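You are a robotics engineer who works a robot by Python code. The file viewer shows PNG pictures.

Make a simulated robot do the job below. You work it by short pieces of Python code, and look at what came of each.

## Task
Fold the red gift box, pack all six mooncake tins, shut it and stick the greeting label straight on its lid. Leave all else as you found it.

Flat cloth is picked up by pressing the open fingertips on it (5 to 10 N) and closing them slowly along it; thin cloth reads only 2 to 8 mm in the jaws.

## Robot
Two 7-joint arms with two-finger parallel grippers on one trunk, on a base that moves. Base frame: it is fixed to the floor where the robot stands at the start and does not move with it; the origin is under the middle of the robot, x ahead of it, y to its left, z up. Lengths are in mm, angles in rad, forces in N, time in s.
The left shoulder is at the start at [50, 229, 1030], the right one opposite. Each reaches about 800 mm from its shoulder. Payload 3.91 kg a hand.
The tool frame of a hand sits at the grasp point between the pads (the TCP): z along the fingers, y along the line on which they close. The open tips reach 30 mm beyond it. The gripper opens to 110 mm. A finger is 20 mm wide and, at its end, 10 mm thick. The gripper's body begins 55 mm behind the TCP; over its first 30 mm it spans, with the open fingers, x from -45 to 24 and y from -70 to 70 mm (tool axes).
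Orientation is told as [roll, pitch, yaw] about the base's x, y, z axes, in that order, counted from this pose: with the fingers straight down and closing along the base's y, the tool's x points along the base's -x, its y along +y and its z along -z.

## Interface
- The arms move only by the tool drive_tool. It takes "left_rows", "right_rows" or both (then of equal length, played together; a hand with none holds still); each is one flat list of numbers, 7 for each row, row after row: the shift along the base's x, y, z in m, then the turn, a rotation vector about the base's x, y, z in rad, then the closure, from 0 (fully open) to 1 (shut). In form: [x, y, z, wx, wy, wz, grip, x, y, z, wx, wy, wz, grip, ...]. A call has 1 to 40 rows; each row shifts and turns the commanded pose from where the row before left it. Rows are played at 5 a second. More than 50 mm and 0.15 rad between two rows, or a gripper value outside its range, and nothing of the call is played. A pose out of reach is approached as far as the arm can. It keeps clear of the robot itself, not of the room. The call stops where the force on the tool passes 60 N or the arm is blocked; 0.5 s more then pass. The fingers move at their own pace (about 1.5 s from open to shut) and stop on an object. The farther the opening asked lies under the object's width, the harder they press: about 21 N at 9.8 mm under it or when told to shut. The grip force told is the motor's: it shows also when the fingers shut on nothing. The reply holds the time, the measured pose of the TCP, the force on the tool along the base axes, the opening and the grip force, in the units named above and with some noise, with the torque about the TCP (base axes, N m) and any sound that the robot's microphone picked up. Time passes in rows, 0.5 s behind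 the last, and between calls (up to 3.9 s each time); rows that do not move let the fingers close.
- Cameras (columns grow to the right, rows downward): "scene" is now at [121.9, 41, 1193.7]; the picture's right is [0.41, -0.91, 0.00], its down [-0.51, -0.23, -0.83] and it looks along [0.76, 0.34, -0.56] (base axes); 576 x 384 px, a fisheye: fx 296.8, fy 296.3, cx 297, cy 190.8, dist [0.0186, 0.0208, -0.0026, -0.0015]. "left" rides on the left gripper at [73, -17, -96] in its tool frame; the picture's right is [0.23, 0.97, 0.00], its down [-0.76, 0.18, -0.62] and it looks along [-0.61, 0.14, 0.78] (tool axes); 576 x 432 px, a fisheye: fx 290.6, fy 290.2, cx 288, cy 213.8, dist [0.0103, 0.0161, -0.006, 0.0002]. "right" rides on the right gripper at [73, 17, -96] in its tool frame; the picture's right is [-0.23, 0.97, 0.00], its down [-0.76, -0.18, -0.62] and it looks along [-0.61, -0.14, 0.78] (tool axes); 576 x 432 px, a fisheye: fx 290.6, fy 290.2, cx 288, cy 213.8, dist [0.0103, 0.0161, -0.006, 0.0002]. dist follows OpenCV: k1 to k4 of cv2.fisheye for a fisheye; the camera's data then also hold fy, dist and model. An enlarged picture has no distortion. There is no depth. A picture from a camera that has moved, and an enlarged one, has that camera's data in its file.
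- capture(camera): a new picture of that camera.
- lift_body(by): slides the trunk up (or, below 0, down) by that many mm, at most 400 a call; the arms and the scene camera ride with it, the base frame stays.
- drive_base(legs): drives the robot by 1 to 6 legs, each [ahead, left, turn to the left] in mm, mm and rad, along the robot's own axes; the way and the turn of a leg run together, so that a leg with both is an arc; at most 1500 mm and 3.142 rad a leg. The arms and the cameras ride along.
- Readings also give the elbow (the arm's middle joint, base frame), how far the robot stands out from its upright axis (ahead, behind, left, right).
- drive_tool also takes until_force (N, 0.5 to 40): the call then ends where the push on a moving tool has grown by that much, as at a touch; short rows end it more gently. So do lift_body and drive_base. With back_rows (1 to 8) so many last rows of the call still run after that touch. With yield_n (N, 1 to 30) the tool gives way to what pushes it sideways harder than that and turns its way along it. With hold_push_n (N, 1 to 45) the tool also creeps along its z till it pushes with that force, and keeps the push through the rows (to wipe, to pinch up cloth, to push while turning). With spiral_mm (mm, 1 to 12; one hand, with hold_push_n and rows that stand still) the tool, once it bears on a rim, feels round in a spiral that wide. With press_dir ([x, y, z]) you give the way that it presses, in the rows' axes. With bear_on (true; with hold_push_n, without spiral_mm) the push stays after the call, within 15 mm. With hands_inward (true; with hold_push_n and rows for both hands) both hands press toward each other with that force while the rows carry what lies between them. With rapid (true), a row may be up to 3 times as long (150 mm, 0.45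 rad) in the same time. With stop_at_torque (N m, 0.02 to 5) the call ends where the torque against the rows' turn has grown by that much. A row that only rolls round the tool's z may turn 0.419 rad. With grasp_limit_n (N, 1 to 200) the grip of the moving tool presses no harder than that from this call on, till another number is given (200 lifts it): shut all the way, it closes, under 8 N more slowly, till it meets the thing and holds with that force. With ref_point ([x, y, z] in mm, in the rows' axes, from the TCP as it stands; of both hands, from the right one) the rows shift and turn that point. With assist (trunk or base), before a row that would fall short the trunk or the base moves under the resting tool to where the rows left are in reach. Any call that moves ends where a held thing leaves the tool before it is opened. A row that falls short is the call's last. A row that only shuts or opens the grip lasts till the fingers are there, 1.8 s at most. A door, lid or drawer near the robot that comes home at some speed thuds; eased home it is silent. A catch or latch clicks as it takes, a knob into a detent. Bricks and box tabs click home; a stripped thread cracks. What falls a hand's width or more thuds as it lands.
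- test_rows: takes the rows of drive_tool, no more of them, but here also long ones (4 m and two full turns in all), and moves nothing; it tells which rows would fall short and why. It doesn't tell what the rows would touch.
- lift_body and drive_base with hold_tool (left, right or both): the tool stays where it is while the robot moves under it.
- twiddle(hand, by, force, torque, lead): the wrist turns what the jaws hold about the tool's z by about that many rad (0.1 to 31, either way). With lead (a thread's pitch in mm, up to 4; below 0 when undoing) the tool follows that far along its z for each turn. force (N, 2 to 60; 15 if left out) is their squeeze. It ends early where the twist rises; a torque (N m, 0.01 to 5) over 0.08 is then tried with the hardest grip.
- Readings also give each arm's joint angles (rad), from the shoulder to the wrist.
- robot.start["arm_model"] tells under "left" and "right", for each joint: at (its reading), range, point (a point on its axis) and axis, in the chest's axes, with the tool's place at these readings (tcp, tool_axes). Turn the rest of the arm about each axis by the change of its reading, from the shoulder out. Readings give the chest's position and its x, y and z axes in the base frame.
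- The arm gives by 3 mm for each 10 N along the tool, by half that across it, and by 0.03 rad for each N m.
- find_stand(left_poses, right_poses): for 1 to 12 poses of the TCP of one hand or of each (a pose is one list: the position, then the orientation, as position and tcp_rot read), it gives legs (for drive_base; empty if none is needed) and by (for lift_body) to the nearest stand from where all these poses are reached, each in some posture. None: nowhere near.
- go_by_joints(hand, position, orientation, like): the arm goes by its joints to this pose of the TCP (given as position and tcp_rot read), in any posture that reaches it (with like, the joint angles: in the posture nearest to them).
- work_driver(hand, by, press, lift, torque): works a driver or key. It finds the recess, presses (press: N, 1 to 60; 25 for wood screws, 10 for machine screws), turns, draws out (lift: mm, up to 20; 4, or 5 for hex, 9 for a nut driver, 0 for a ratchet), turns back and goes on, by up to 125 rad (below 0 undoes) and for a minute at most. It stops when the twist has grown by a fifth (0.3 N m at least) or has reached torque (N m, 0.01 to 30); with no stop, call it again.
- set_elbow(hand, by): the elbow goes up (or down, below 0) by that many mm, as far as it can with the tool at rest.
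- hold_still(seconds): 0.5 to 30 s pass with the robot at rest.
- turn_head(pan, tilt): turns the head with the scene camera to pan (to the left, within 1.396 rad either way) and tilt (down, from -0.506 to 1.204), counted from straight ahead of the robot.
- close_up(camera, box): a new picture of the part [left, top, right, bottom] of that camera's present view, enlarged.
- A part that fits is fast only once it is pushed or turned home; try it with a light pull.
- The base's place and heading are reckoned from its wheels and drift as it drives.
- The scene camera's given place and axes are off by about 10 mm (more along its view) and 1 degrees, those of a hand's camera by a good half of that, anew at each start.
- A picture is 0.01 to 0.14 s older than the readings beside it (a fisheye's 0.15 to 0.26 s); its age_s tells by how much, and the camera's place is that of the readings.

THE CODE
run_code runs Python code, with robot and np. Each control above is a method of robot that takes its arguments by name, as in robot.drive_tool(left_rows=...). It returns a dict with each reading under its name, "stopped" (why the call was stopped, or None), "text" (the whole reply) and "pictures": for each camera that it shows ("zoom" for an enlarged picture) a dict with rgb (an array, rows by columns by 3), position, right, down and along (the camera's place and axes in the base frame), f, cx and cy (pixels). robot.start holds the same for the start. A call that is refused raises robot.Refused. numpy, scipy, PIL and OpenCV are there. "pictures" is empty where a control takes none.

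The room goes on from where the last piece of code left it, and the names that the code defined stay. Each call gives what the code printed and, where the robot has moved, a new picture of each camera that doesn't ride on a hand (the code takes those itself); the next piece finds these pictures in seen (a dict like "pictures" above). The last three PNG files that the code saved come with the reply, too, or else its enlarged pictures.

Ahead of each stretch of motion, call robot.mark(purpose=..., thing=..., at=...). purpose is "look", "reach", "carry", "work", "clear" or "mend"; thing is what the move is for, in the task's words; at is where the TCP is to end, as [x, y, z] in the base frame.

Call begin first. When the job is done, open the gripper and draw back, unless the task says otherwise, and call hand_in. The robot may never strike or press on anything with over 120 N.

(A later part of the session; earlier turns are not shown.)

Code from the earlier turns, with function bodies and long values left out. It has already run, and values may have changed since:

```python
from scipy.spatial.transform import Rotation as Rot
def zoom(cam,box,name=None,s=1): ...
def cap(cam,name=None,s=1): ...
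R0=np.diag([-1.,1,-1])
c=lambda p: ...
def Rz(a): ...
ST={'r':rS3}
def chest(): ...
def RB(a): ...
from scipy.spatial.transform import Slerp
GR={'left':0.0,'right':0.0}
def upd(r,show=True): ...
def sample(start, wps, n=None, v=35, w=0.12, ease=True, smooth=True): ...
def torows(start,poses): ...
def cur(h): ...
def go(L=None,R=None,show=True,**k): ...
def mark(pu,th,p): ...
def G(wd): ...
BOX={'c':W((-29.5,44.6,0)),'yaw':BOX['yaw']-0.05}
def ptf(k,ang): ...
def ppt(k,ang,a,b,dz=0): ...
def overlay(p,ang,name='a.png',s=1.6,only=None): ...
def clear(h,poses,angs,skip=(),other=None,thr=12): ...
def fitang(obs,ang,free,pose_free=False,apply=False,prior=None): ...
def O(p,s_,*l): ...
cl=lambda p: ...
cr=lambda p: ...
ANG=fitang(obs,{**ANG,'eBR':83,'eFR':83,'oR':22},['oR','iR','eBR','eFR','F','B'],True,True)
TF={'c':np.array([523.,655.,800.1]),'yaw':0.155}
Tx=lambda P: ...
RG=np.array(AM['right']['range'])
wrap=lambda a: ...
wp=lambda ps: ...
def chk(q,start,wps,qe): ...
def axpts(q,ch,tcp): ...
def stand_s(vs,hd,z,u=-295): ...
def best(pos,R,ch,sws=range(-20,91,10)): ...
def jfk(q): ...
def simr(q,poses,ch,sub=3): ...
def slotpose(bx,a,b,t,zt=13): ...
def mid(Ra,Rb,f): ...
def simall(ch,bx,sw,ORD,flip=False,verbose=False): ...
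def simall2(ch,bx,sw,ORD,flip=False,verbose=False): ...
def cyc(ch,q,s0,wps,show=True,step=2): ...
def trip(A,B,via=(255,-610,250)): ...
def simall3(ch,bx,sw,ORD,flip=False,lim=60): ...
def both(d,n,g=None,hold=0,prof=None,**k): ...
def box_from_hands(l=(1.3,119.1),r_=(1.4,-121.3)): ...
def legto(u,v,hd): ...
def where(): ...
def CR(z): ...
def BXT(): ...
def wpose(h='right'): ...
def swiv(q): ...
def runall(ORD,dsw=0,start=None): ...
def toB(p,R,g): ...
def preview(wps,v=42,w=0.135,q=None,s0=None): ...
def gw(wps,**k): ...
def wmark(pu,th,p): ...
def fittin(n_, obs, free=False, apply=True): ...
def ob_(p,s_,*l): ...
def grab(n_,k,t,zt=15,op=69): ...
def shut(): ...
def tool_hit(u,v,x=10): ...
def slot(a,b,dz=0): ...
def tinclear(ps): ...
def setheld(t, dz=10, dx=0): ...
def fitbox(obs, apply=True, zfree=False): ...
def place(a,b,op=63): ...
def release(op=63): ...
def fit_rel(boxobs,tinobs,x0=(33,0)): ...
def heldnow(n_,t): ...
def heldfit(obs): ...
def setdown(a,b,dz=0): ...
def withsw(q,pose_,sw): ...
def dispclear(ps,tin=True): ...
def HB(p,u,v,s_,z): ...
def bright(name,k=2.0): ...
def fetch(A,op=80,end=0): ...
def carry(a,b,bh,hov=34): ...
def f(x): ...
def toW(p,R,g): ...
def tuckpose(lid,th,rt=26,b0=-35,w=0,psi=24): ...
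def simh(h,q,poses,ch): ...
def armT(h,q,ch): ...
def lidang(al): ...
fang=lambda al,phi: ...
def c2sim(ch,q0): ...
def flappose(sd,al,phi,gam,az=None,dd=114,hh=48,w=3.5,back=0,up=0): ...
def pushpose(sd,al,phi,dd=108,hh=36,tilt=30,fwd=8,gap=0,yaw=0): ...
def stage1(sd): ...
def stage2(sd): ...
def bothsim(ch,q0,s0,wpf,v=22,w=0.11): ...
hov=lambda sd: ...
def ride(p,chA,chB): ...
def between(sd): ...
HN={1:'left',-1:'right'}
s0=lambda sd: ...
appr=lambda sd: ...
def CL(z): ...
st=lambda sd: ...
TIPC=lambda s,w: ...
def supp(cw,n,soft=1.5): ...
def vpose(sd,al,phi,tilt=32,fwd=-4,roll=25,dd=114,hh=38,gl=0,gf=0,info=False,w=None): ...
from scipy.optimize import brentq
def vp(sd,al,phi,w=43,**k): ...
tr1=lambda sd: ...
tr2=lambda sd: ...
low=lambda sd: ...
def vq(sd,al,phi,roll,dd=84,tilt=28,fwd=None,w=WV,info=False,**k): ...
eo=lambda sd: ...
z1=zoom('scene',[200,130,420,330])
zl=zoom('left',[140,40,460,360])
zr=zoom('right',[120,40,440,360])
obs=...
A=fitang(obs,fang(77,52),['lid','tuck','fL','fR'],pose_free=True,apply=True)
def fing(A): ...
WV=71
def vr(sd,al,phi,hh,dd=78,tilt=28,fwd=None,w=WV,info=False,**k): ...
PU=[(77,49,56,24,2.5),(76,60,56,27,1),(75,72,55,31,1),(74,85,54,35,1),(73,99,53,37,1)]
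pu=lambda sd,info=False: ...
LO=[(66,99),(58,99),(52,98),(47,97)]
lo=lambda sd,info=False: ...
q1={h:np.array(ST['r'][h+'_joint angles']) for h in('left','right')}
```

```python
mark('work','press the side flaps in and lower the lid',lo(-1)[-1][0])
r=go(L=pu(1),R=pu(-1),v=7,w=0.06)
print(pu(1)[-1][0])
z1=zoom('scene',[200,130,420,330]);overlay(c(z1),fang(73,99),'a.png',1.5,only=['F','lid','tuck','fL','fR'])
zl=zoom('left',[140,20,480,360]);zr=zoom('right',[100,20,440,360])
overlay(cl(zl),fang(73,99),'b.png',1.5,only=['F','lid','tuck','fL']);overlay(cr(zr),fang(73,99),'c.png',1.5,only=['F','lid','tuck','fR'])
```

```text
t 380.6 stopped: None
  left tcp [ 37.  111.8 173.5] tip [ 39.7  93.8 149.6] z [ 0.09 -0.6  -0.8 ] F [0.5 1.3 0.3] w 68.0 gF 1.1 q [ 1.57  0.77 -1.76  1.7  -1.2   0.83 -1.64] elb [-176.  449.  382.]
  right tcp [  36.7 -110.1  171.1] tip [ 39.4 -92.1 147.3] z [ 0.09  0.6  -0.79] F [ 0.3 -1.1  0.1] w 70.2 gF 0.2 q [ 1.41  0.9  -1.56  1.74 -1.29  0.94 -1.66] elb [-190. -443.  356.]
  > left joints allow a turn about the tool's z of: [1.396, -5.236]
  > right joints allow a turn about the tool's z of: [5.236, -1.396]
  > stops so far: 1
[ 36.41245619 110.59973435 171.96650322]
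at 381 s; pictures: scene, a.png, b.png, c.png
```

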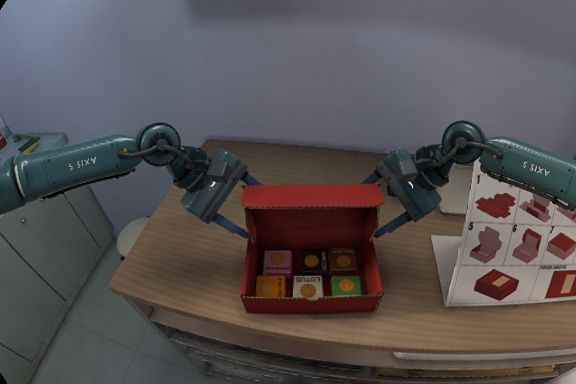

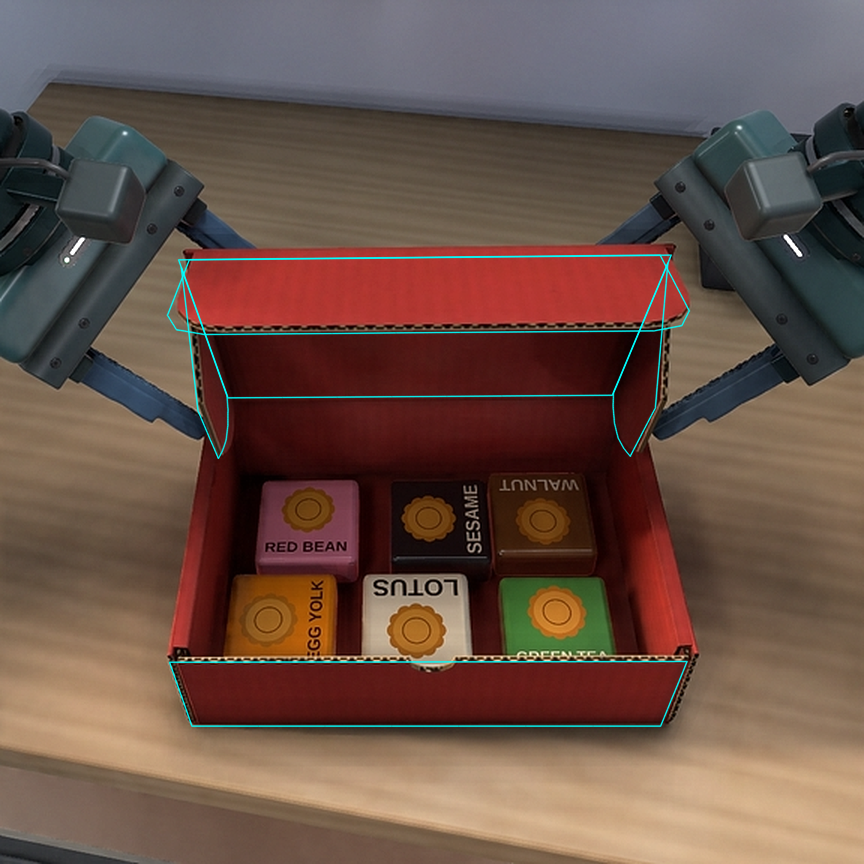

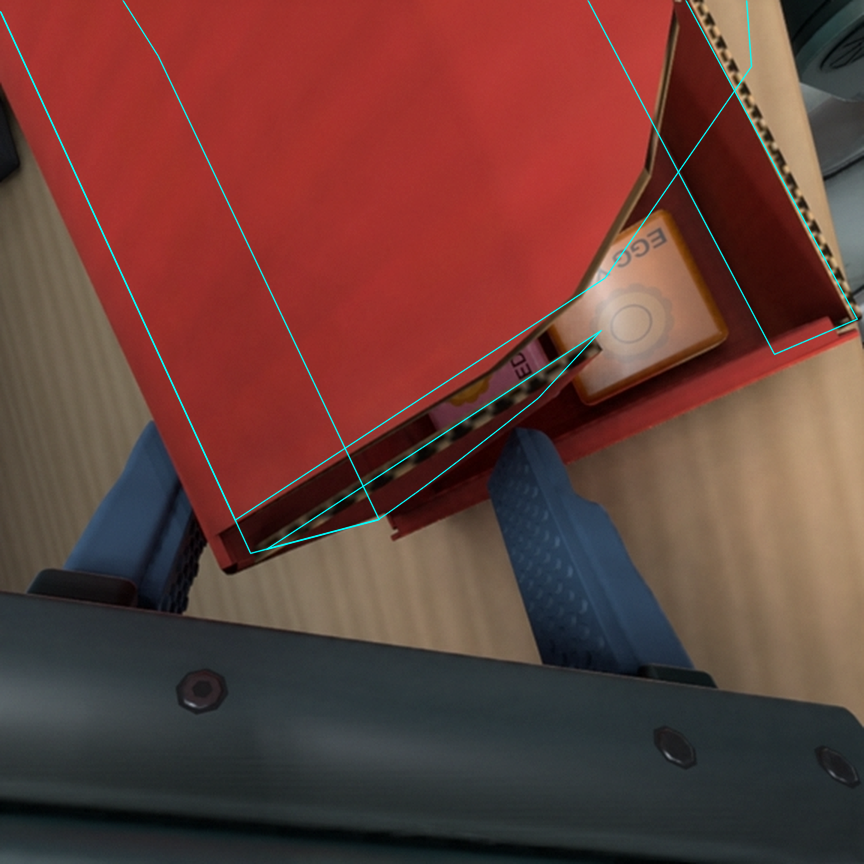

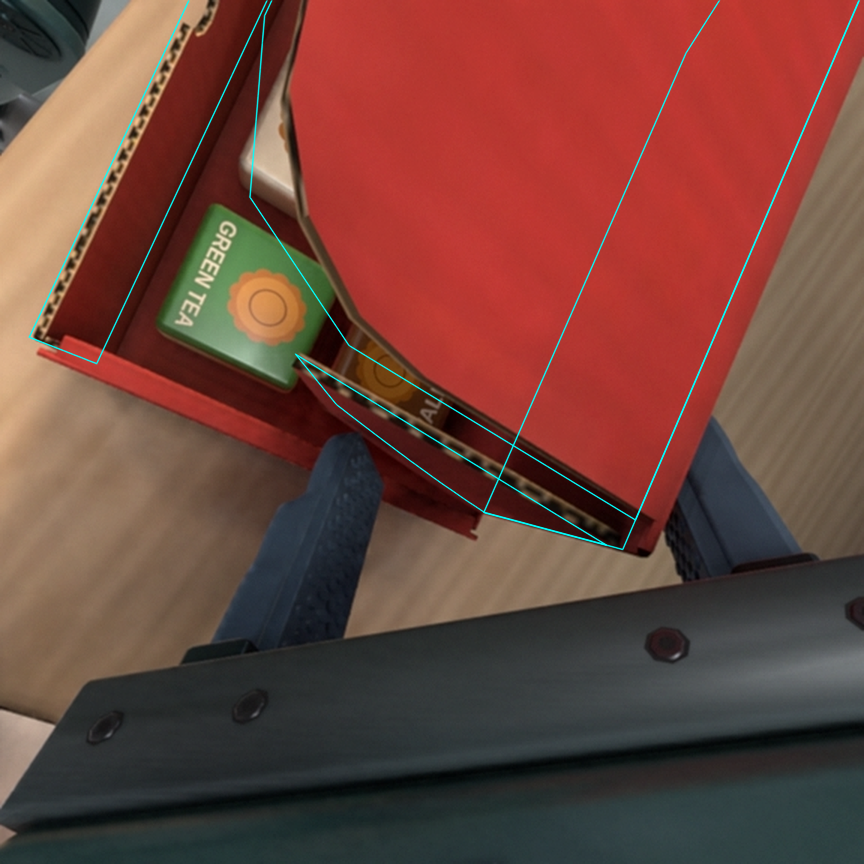

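```python
LO=[(66,100),(58,100),(52,99),(47,98)]
r=go(L=lo(1),R=lo(-1),v=6,w=0.06,until_force=6)
print(lo(1)[-1][0])
z1=zoom('scene',[205,150,415,340]);overlay(c(z1),fang(48,96),'a.png',1.5,only=['F','lid','tuck','fL','fR'])
zl=zoom('left',[140,20,480,360]);zr=zoom('right',[100,20,440,360])
overlay(cl(zl),fang(48,96),'b.png',1.5,only=['F','lid','tuck','fL']);overlay(cr(zr),fang(48,96),'c.png',1.5,only=['F','lid','tuck','fR'])
```

```text
t 383.1 stopped: None
  left tcp [  1.1 110.6 142.7] tip [ 12.   92.4 121.5] z [ 0.36 -0.61 -0.71] F [1.9 0.7 3.3] w 71.5 gF 1.3 q [ 1.57  0.89 -1.94  2.04 -1.94  0.47 -1.24] elb [-200.  478.  375.]
  right tcp [   2.1 -110.6  141.2] tip [ 13.  -92.5 120. ] z [ 0.37  0.6  -0.71] F [-0.2 -1.4 -0.3] w 70.2 gF 0.1 q [ 1.35  1.05 -1.68  2.06 -1.86  0.58 -1.45] elb [-226. -471.  344.]
  > left joints allow a turn about the tool's z of: [2.967, -4.538]
  > right joints allow a turn about the tool's z of: [4.538, -2.269]
  > stops so far: 1
[  1.42148194 110.59468705 141.39880403]
at 383 s; pictures: scene, a.png, b.png, c.png
```

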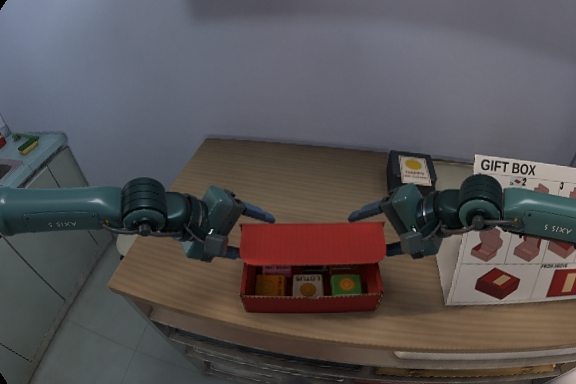

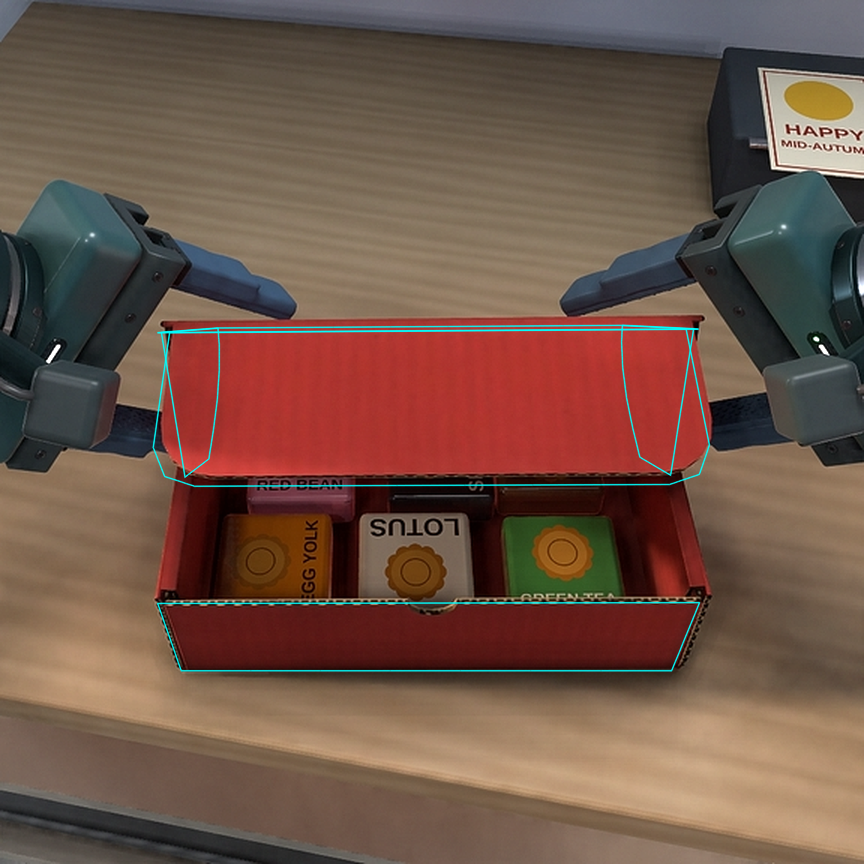

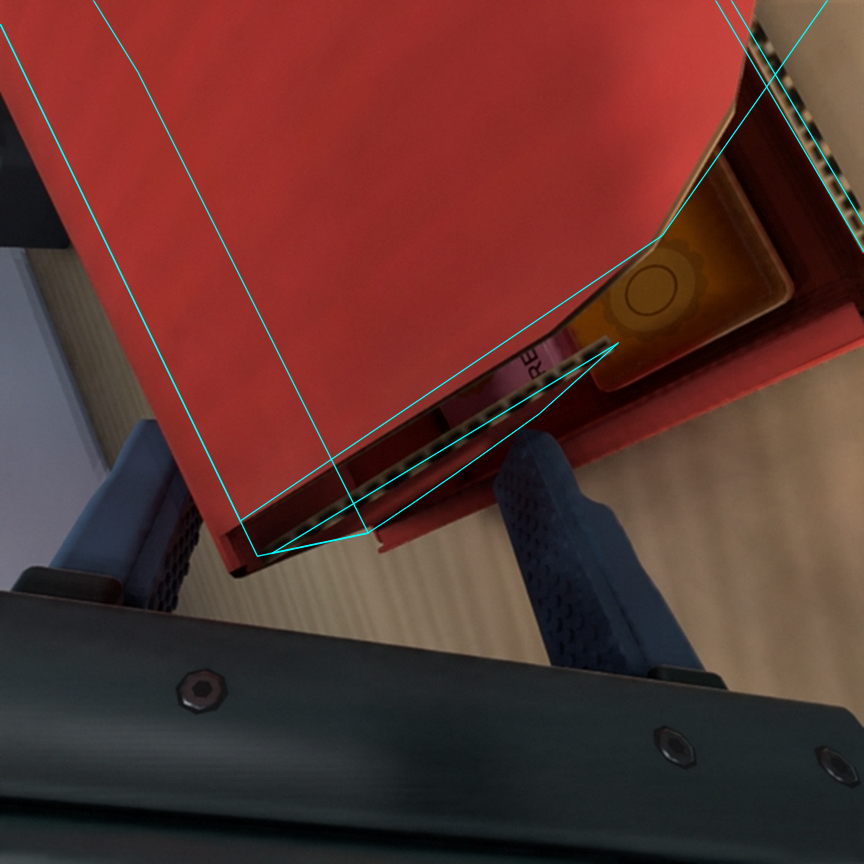

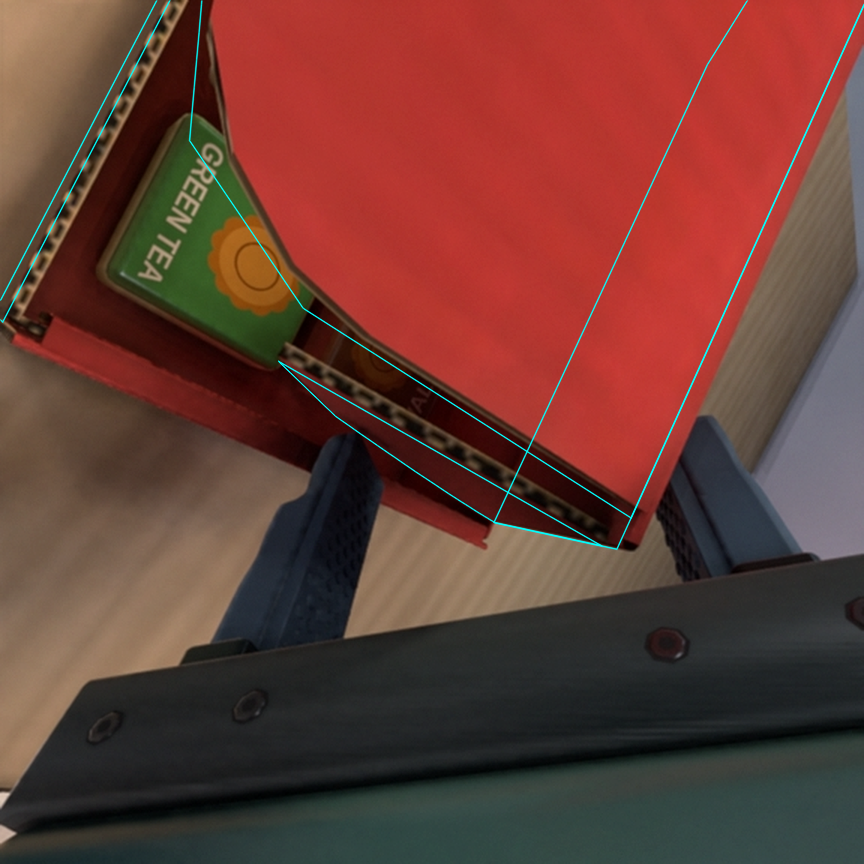

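```python
obs=O(z1,1.5,('F',-152.5,121.5,0,160,603),('F',-152.5,-121.5,0,704,601),('F',-80,121.5,-1.4,183,671),('F',-80,-121.5,-1.4,679,670),('tuck',376,0,0,435,476),('lid',308,113,0,163,324),('lid',308,-113,0,702,318))
obs+=O(CL(zl),1.5,('lid',308,113,0,239,573),('fL',280,177,0,611,343),('oL',80.5,198,0,382,551))+O(CR(zr),1.5,('fR',280,-177,0,283,349),('lid',308,-113,0,631,547),('F',-152.5,-121.5,0,12,322),('oR',80.5,-198,0,486,546))
A=fitang(obs,fang(50,98),['lid','tuck','fL','fR'],pose_free=True,apply=False);fing(A)
za=zoom('left',[270,170,400,260],'a.png',1.5);bright('a.png',2.5);zb=zoom('right',[180,170,310,260],'b.png',1.5);bright('b.png',2.5)
```

```text
{'lid': 43.3, 'tuck': 56.5, 'fL': 96.5, 'fR': 97.5, 'da': 0.3, 'db': 0.3, 'mrad': 0.1} [-3. -1. -6.  1. -3.  1. -8.  2. -5. -0. -6.  3. -5.  5.  4. -7. -3.  2.
 -0.  7.  9.  6. -1.  6. -7. -1. -4. -1.]
1 [array([ 77.7, 108. ,  54.8]), array([96. , 66.9, -0.8])]
-1 [array([  76. , -107.7,   54.5]), array([ 94.1, -67.3,  -0. ])]
at 383 s; pictures: a.png, b.png
```

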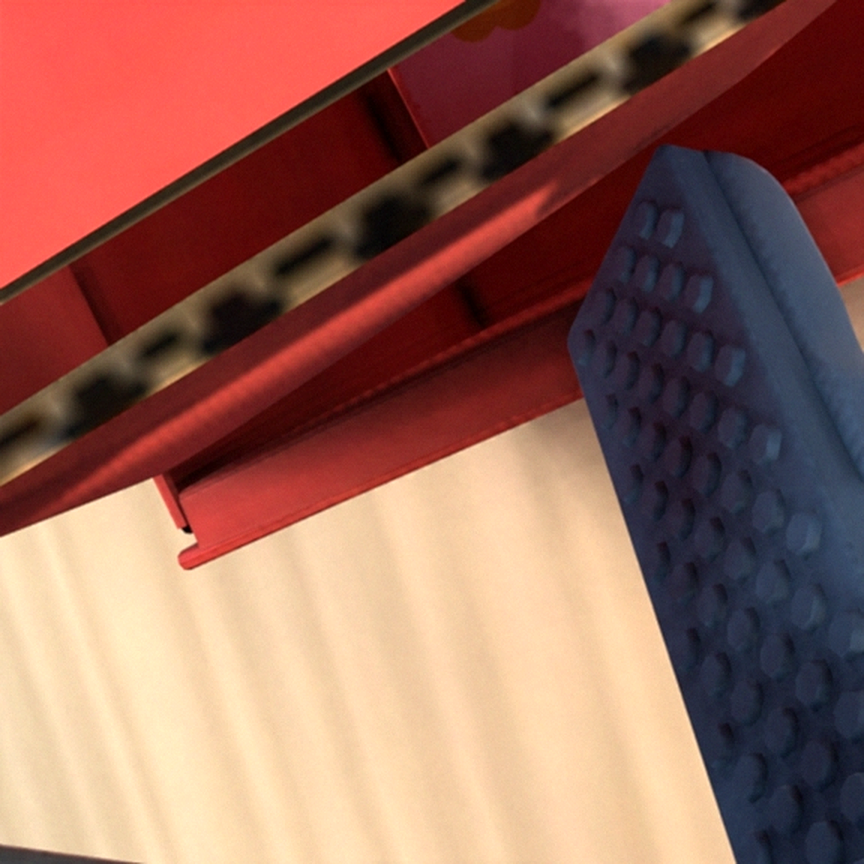

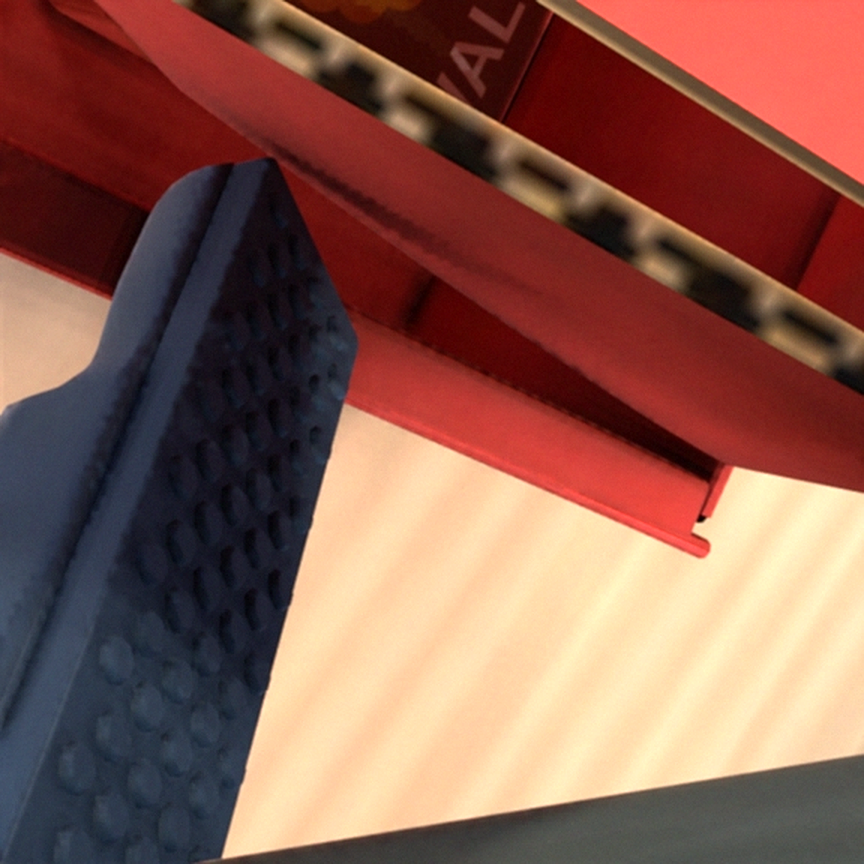

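```python
ANG.update(lid=43.3,tuck=57,fL=89,fR=89)
sang=lambda al,th:{**ANG,'lid':lidang(al),'tuck':th}
def spose(al,th,r=46,s=44,b0=-22,up=0,dw=0,info=False):
    A=sang(al,th);P1=ppt('tuck',A,308+r,b0,-1.4);P2=ppt('lid',A,308-s,b0,-1.4);ch=P2-P1;w=np.linalg.norm(ch);pitch=np.degrees(np.arctan2(ch[2],ch[0]))
    R=RB(-pitch)@Rz(np.radians(-90))@R0
    if info: print('al',al,'th',th,'w %.1f pitch %.0f'%(w,pitch),'P1',P1.round(0),'tuck tip',ppt('tuck',A,376,b0,-1.4).round(0))
    return (P1+P2)/2-R[:,2]*(30+up),R,G(w+dw)
SS=[(48.7,57),(44,72),(39,88),(34,102),(28,109),(21,108)]
for a,t in SS: spose(a,t,info=True)
nl=-ptf('lid',ANG)[0][:,2]
pL,RL_,_=cur('left');pR,RR_,_=cur('right')
Lw=[(pL+[0,12,0],RL_,G(WV)),(pL+[0,24,0]+nl*1.0,RL_,G(WV))]
s0_=spose(48.7,57,up=14,dw=0)
Rm=Slerp([0,1],Rot.from_matrix([RR_,s0_[1]]))
Rw=[(pR+[0,-12,0],RR_,G(WV)),(pR+[0,-24,0]+nl*2,RR_,G(WV)),(pR+[0,-38,62],Rm(0.22).as_matrix(),G(WV)),(np.array([-10,-112,250.]),Rm(0.55).as_matrix(),s0_[2]),(np.array([-14,-45,238.]),Rm(0.92).as_matrix(),s0_[2]),s0_]
print(s0_[0])
ps=sample(toW(*cur('right')),[toW(*x) for x in Rw+[spose(*x) for x in SS]],v=20,w=0.11);Q,Er=simh('right',ST['r']['right_joint angles'],[p[:2] for p in ps],chest());mg=np.minimum(Q-RG[:,0],RG[:,1]-Q)
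print(len(ps),Er.max(),mg.min(0).round(2),Q[-1].round(2),armT('right',Q[-1],chest())[1].round(0));dispclear(ps,False)
clear('right',sample(Rw[1],Rw[2:],v=10),ANG,thr=22,other=Lw[-1])
clear('right',[spose(*x) for x in SS],[sang(*x) for x in SS],thr=15,other=Lw[-1])
```

```text
al 48.7 th 57 w 80.4 pitch -20 P1 [-66. -22. 186.] tuck tip [-88. -22. 183.]
al 44 th 72 w 74.5 pitch -7 P1 [-71. -22. 162.] tuck tip [-91. -22. 152.]
al 39 th 88 w 66.7 pitch 6 P1 [-70. -22. 138.] tuck tip [-84. -22. 122.]
al 34 th 102 w 58.8 pitch 19 P1 [-65. -22. 119.] tuck tip [-74. -22.  99.]
al 28 th 109 w 54.6 pitch 28 P1 [-64. -22. 102.] tuck tip [-67. -22.  80.]
al 21 th 108 w 55.2 pitch 35 P1 [-67. -22.  84.] tuck tip [-68. -22.  62.]
[-13.69469132 -22.         213.95481291]
26 1.0061762077192775 [1.2  0.7  0.51 0.32 0.55 0.37 1.44] [ 1.7   0.3  -2.05  2.19 -2.31  1.4   0.52] [[  50. -229.    0.]
 [ 350. -305.   28.]
 [ 282.  -41. -100.]]
hand-dispenser 218@1 hand-card 40@1
   ('f+', 'lid') rows 0 - 23 min (0, 4.2)
   ('f+', 'fR') rows 0 - 2 min (0, 9.9)
   ('f-', 'fR') rows 0 - 0 min (0, 19.4)
   ('f-', 'tuck') rows 22 - 23 min (23, 12.4)
   ('f+', 'lid') rows 0 - 5 min (0, 0.4)
   ('f-', 'tuck') rows 0 - 5 min (0, 1.0)
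   ('cam', 'other') rows 3 - 5 min (5, 17.7)
   ('f-', 'F') rows 5 - 5 min (5, 6.7)
at 383 s; pictures: none, as the robot has not moved
```

```python
def goP(L=None,R=None,show=True,**k):
    d={h:list(p) for h,p in(('left',L),('right',R)) if p};n=max(map(len,d.values()));rows={}
    for h,p in d.items():
        p+=[p[-1]]*(n-len(p));rows[h+'_rows']=torows(cur(h),p)
    r=robot.drive_tool(**rows,**k)
    for h,p in d.items(): GR[h]=float(p[-1][2])
    return upd(r,show)
a_=sample(cur('left'),Lw,n=4);b_=sample(cur('right'),Rw[:2],n=4,ease=False);b_+=sample(b_[-1],Rw[2:],v=22,w=0.12)
mark('reach','tuck flap at the front of the lid',s0_[0])
r=goP(a_,b_)
z1=zoom('scene',[205,150,415,340]);overlay(c(z1),ANG,'a.png',1.5,only=['F','lid','tuck'])
pl=cap('left');pr=cap('right')
overlay(cl(pl),ANG,'b.png',1.8,only=['F','lid','tuck','fL']);overlay(cr(pr),ANG,'c.png',1.8,only=['F','lid','tuck','fR'])
```

```text
t 387.2 stopped: None
  left tcp [  2.4 135.5 140. ] tip [ 13.3 117.3 118.8] z [ 0.36 -0.61 -0.71] F [2.1 0.4 1.4] w 71.2 gF 0.8 q [ 1.59  0.95 -1.96  2.03 -1.82  0.45 -1.39] elb [-216.  488.  380.]
  right tcp [-14.8 -21.1 215.8] tip [-24.8 -21.2 187.5] z [-0.33 -0.   -0.94] F [-0.2 -0.5 -0.1] w 80.1 gF 0.0 q [ 1.69  0.31 -1.7   1.43 -1.14  1.64 -0.44] elb [ -98. -281.  415.]
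  > left joints allow a turn about the tool's z of: [2.618, -4.538]
  > right joints allow a turn about the tool's z of: [3.84, -2.618]
  > stops so far: 1
at 387 s; pictures: scene, a.png, b.png, c.png
```

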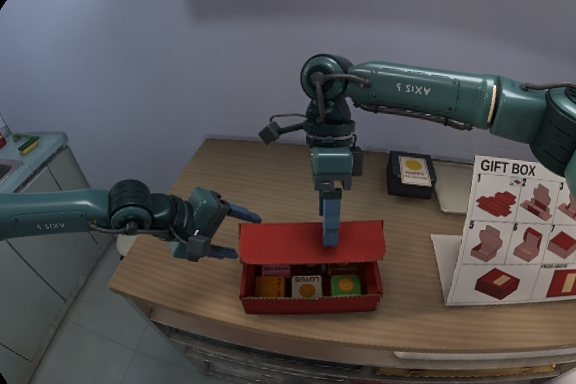

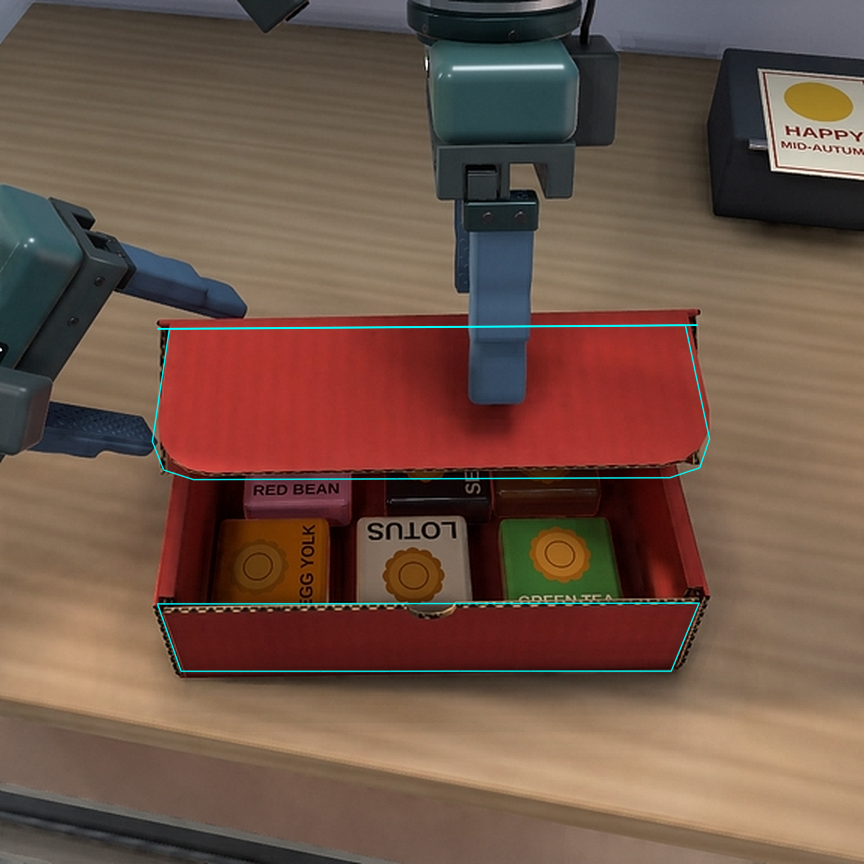

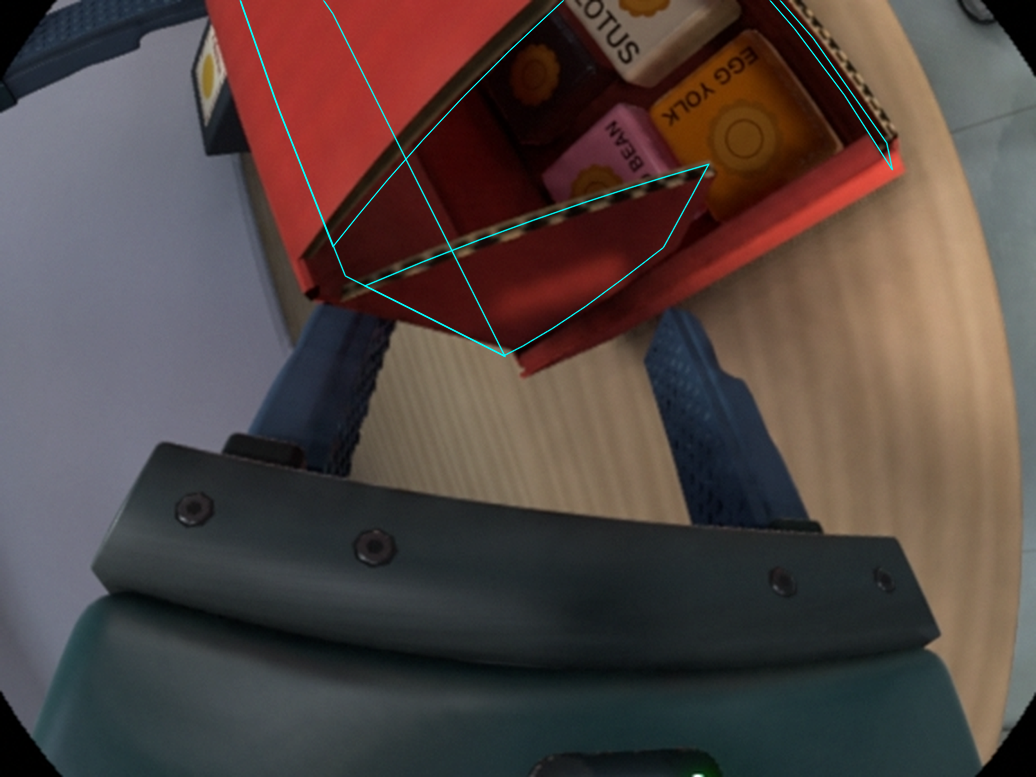

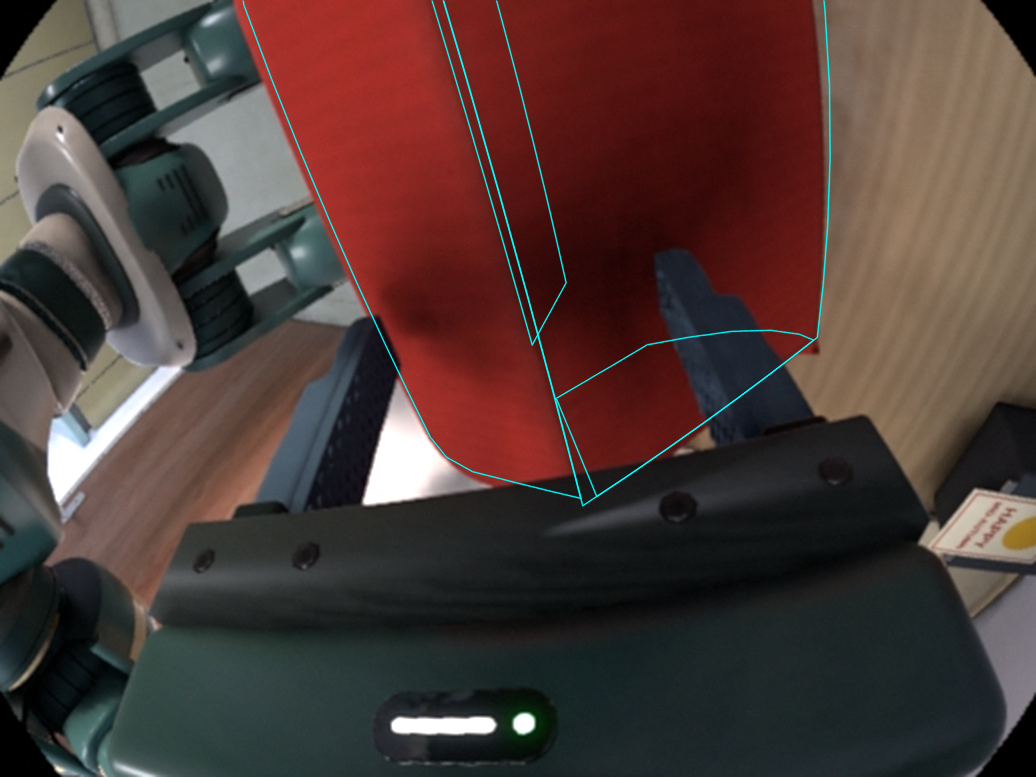

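```python
obs=O(z1,1.5,('F',-152.5,121.5,0,158,607),('F',-152.5,-121.5,0,703,601),('F',-80,121.5,-1.4,182,675),('F',-80,-121.5,-1.4,678,670),('tuck',376,0,0,433,469),('lid',308,113,0,160,324),('lid',308,-113,0,699,311))
obs+=O(CL(pl),1.8,('lid',308,113,0,313,297),('fL',280,177,0,711,171),('oL',80.5,198,0,524,374),('F',-152.5,121.5,0,893,136))
A=fitang(obs,ANG,['lid','tuck','fL'],pose_free=True,apply=False)
print(ST['r']['left_moment'],ST['r']['left_wrist_force'])
```

```text
{'lid': 41.0, 'tuck': 63.3, 'fL': 86.1, 'da': -1.2, 'db': 0.2, 'mrad': 12.3} [-0.  2. -3.  1. -1.  3. -5.  2. -1. -0. -4. -6. -3. -2.  2. -8. -5.  3.
 -1.  5. -0. -1.]
[-0.02, -0.03, 0.12] [1.9, 1.0, 1.4]
at 387 s; pictures: none, as the robot has not moved
```

```python
A=fitang(obs,ANG,['lid','tuck','fL'],pose_free=True,apply=True)
SS=[(50,58),(47,65),(44,73),(41.5,81),(39,88),(36.5,96),(34,103)]
b_=sample(cur('right'),[spose(*SS[0])],n=3)+[spose(*x) for x in SS[1:]]
print([round(110*(1-x[2]),1) for x in b_])
pL,RL_,gL=cur('left');Lb=(pL+[-6,34,30],RL_,gL)
a_=[cur('left')]*5+sample(cur('left'),[Lb],n=4)
mark('work','curl the tuck flap in and lower the lid',b_[-1][0])
r=goP(a_,b_)
print(b_[-1][0])
A=sang(*SS[-1]);z1=zoom('scene',[205,170,415,340]);overlay(c(z1),A,'a.png',1.5,only=['F','lid','tuck'])
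pl=cap('left');pr=cap('right')
overlay(cl(pl),A,'b.png',1.8,only=['F','lid','tuck','fL']);overlay(cr(pr),A,'c.png',1.8,only=['F','lid','tuck'])
```

```text
{'lid': 41.0, 'tuck': 63.3, 'fL': 86.1, 'da': -1.2, 'db': 0.2, 'mrad': 12.3} [-0.  2. -3.  1. -1.  3. -5.  2. -1. -0. -4. -6. -3. -2.  2. -8. -5.  3.
 -1.  5. -0. -1.]
[np.float64(80.3), np.float64(80.2), np.float64(80.1), 77.4, 74.0, 70.3, 66.7, 62.3, 58.2]
t 389.6 stopped: None
  left tcp [ -2.8 167.4 170.4] tip [  7.9 149.1 149.1] z [ 0.36 -0.61 -0.71] F [-0.5  0.7  0.3] w 70.9 gF 0.1 q [ 1.66  1.08 -1.96  2.07 -1.62  0.5  -1.6 ] elb [-243.  512.  392.]
  right tcp [-46.3 -22.2 157.3] tip [-36.5 -22.1 129. ] z [ 0.33  0.   -0.94] F [-0.4  0.1  3.9] w 59.2 gF 1.1 q [ 1.73  0.4  -1.91  2.06 -1.91  1.3   0.16] elb [-108. -309.  433.]
  > left joints allow a turn about the tool's z of: [1.396, -4.538]
  > right joints allow a turn about the tool's z of: [3.316, -3.316]
  > stops so far: 1
[-46.92026215 -22.         156.72533828]
at 390 s; pictures: scene, a.png, b.png, c.png
```

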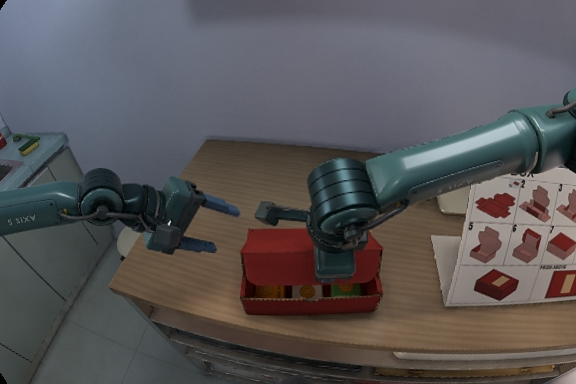

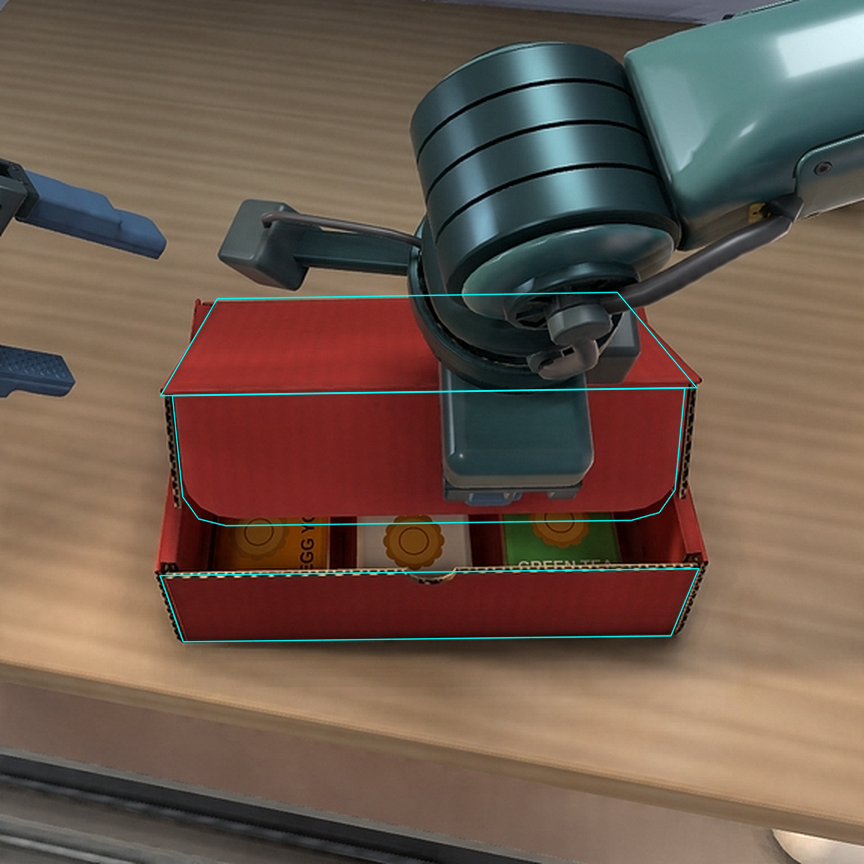

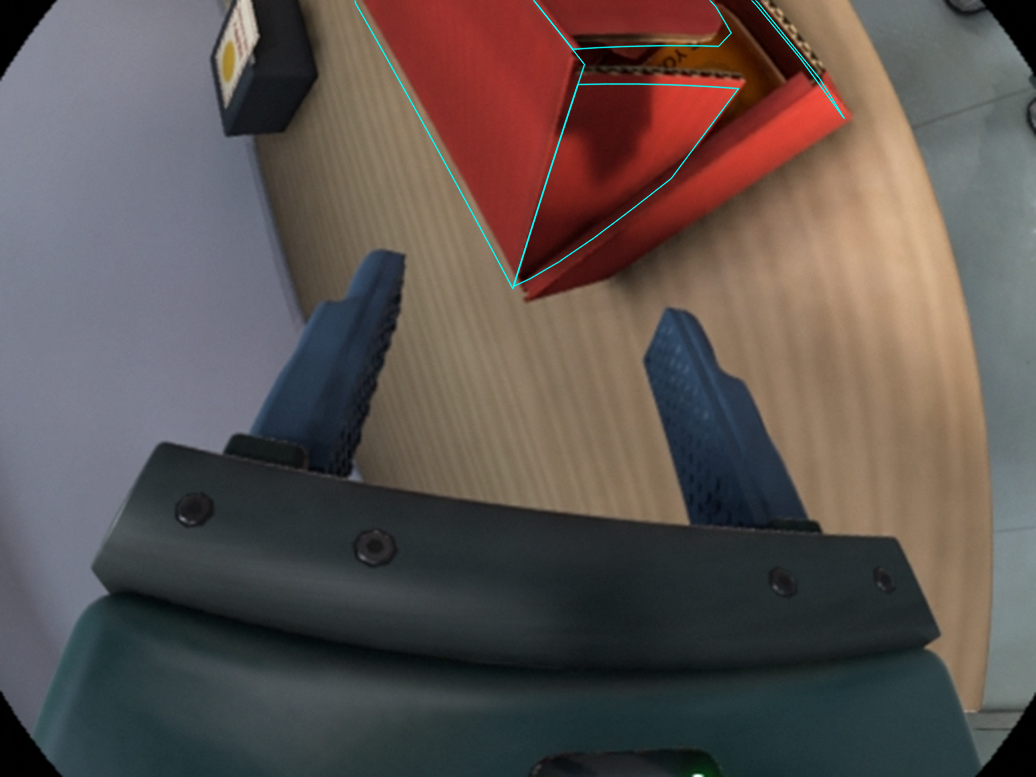

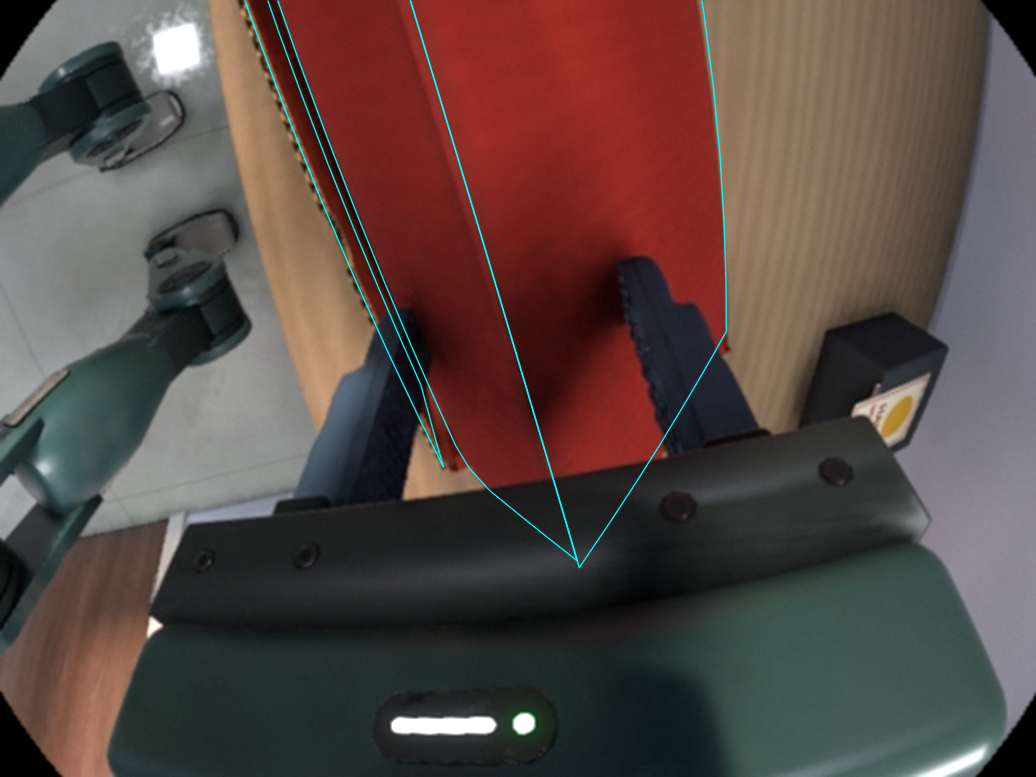

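```python
SS2=[(32,107),(29.5,109),(27,109),(24.5,109),(22,109)]
b_=[(*spose(*x,r=45,s=45)[:2],G(54.5)) for x in SS2]
mark('work','tuck the flap in behind the front wall',b_[-1][0])
r=goP(None,b_,until_force=6)
print(b_[-1][0])
A=sang(22.5,108);z1=zoom('scene',[205,170,415,340]);overlay(c(z1),A,'a.png',1.5,only=['F','lid','tuck'])
zl=zoom('left',[280,0,500,200]);pr=cap('right')
overlay(cl(zl),A,'b.png',1.5,only=['F','lid','tuck','fL']);overlay(cr(pr),A,'c.png',1.8,only=['F','lid','tuck'])
```

```text
t 391.2 stopped: None
  left tcp [ -2.6 167.4 170.2] tip [  8.  149.1 148.9] z [ 0.36 -0.61 -0.71] F [-0.1  0.9  0.3] w 70.9 gF 0.0 q [ 1.66  1.08 -1.95  2.07 -1.61  0.5  -1.6 ] elb [-244.  514.  391.]
  right tcp [-59.2 -22.2 128.3] tip [-43. -22. 103.] z [ 0.54  0.   -0.84] F [-0.6  1.8  2.6] w 56.1 gF 2.1 q [ 1.68  0.33 -2.04  2.18 -2.29  1.37  0.46] elb [-101. -293.  408.]
  > right joints allow a turn about the tool's z of: [3.316, -4.014]
  > stops so far: 1
[-59.00115272 -22.         127.69645001]
at 391 s; pictures: scene, a.png, b.png, c.png
```

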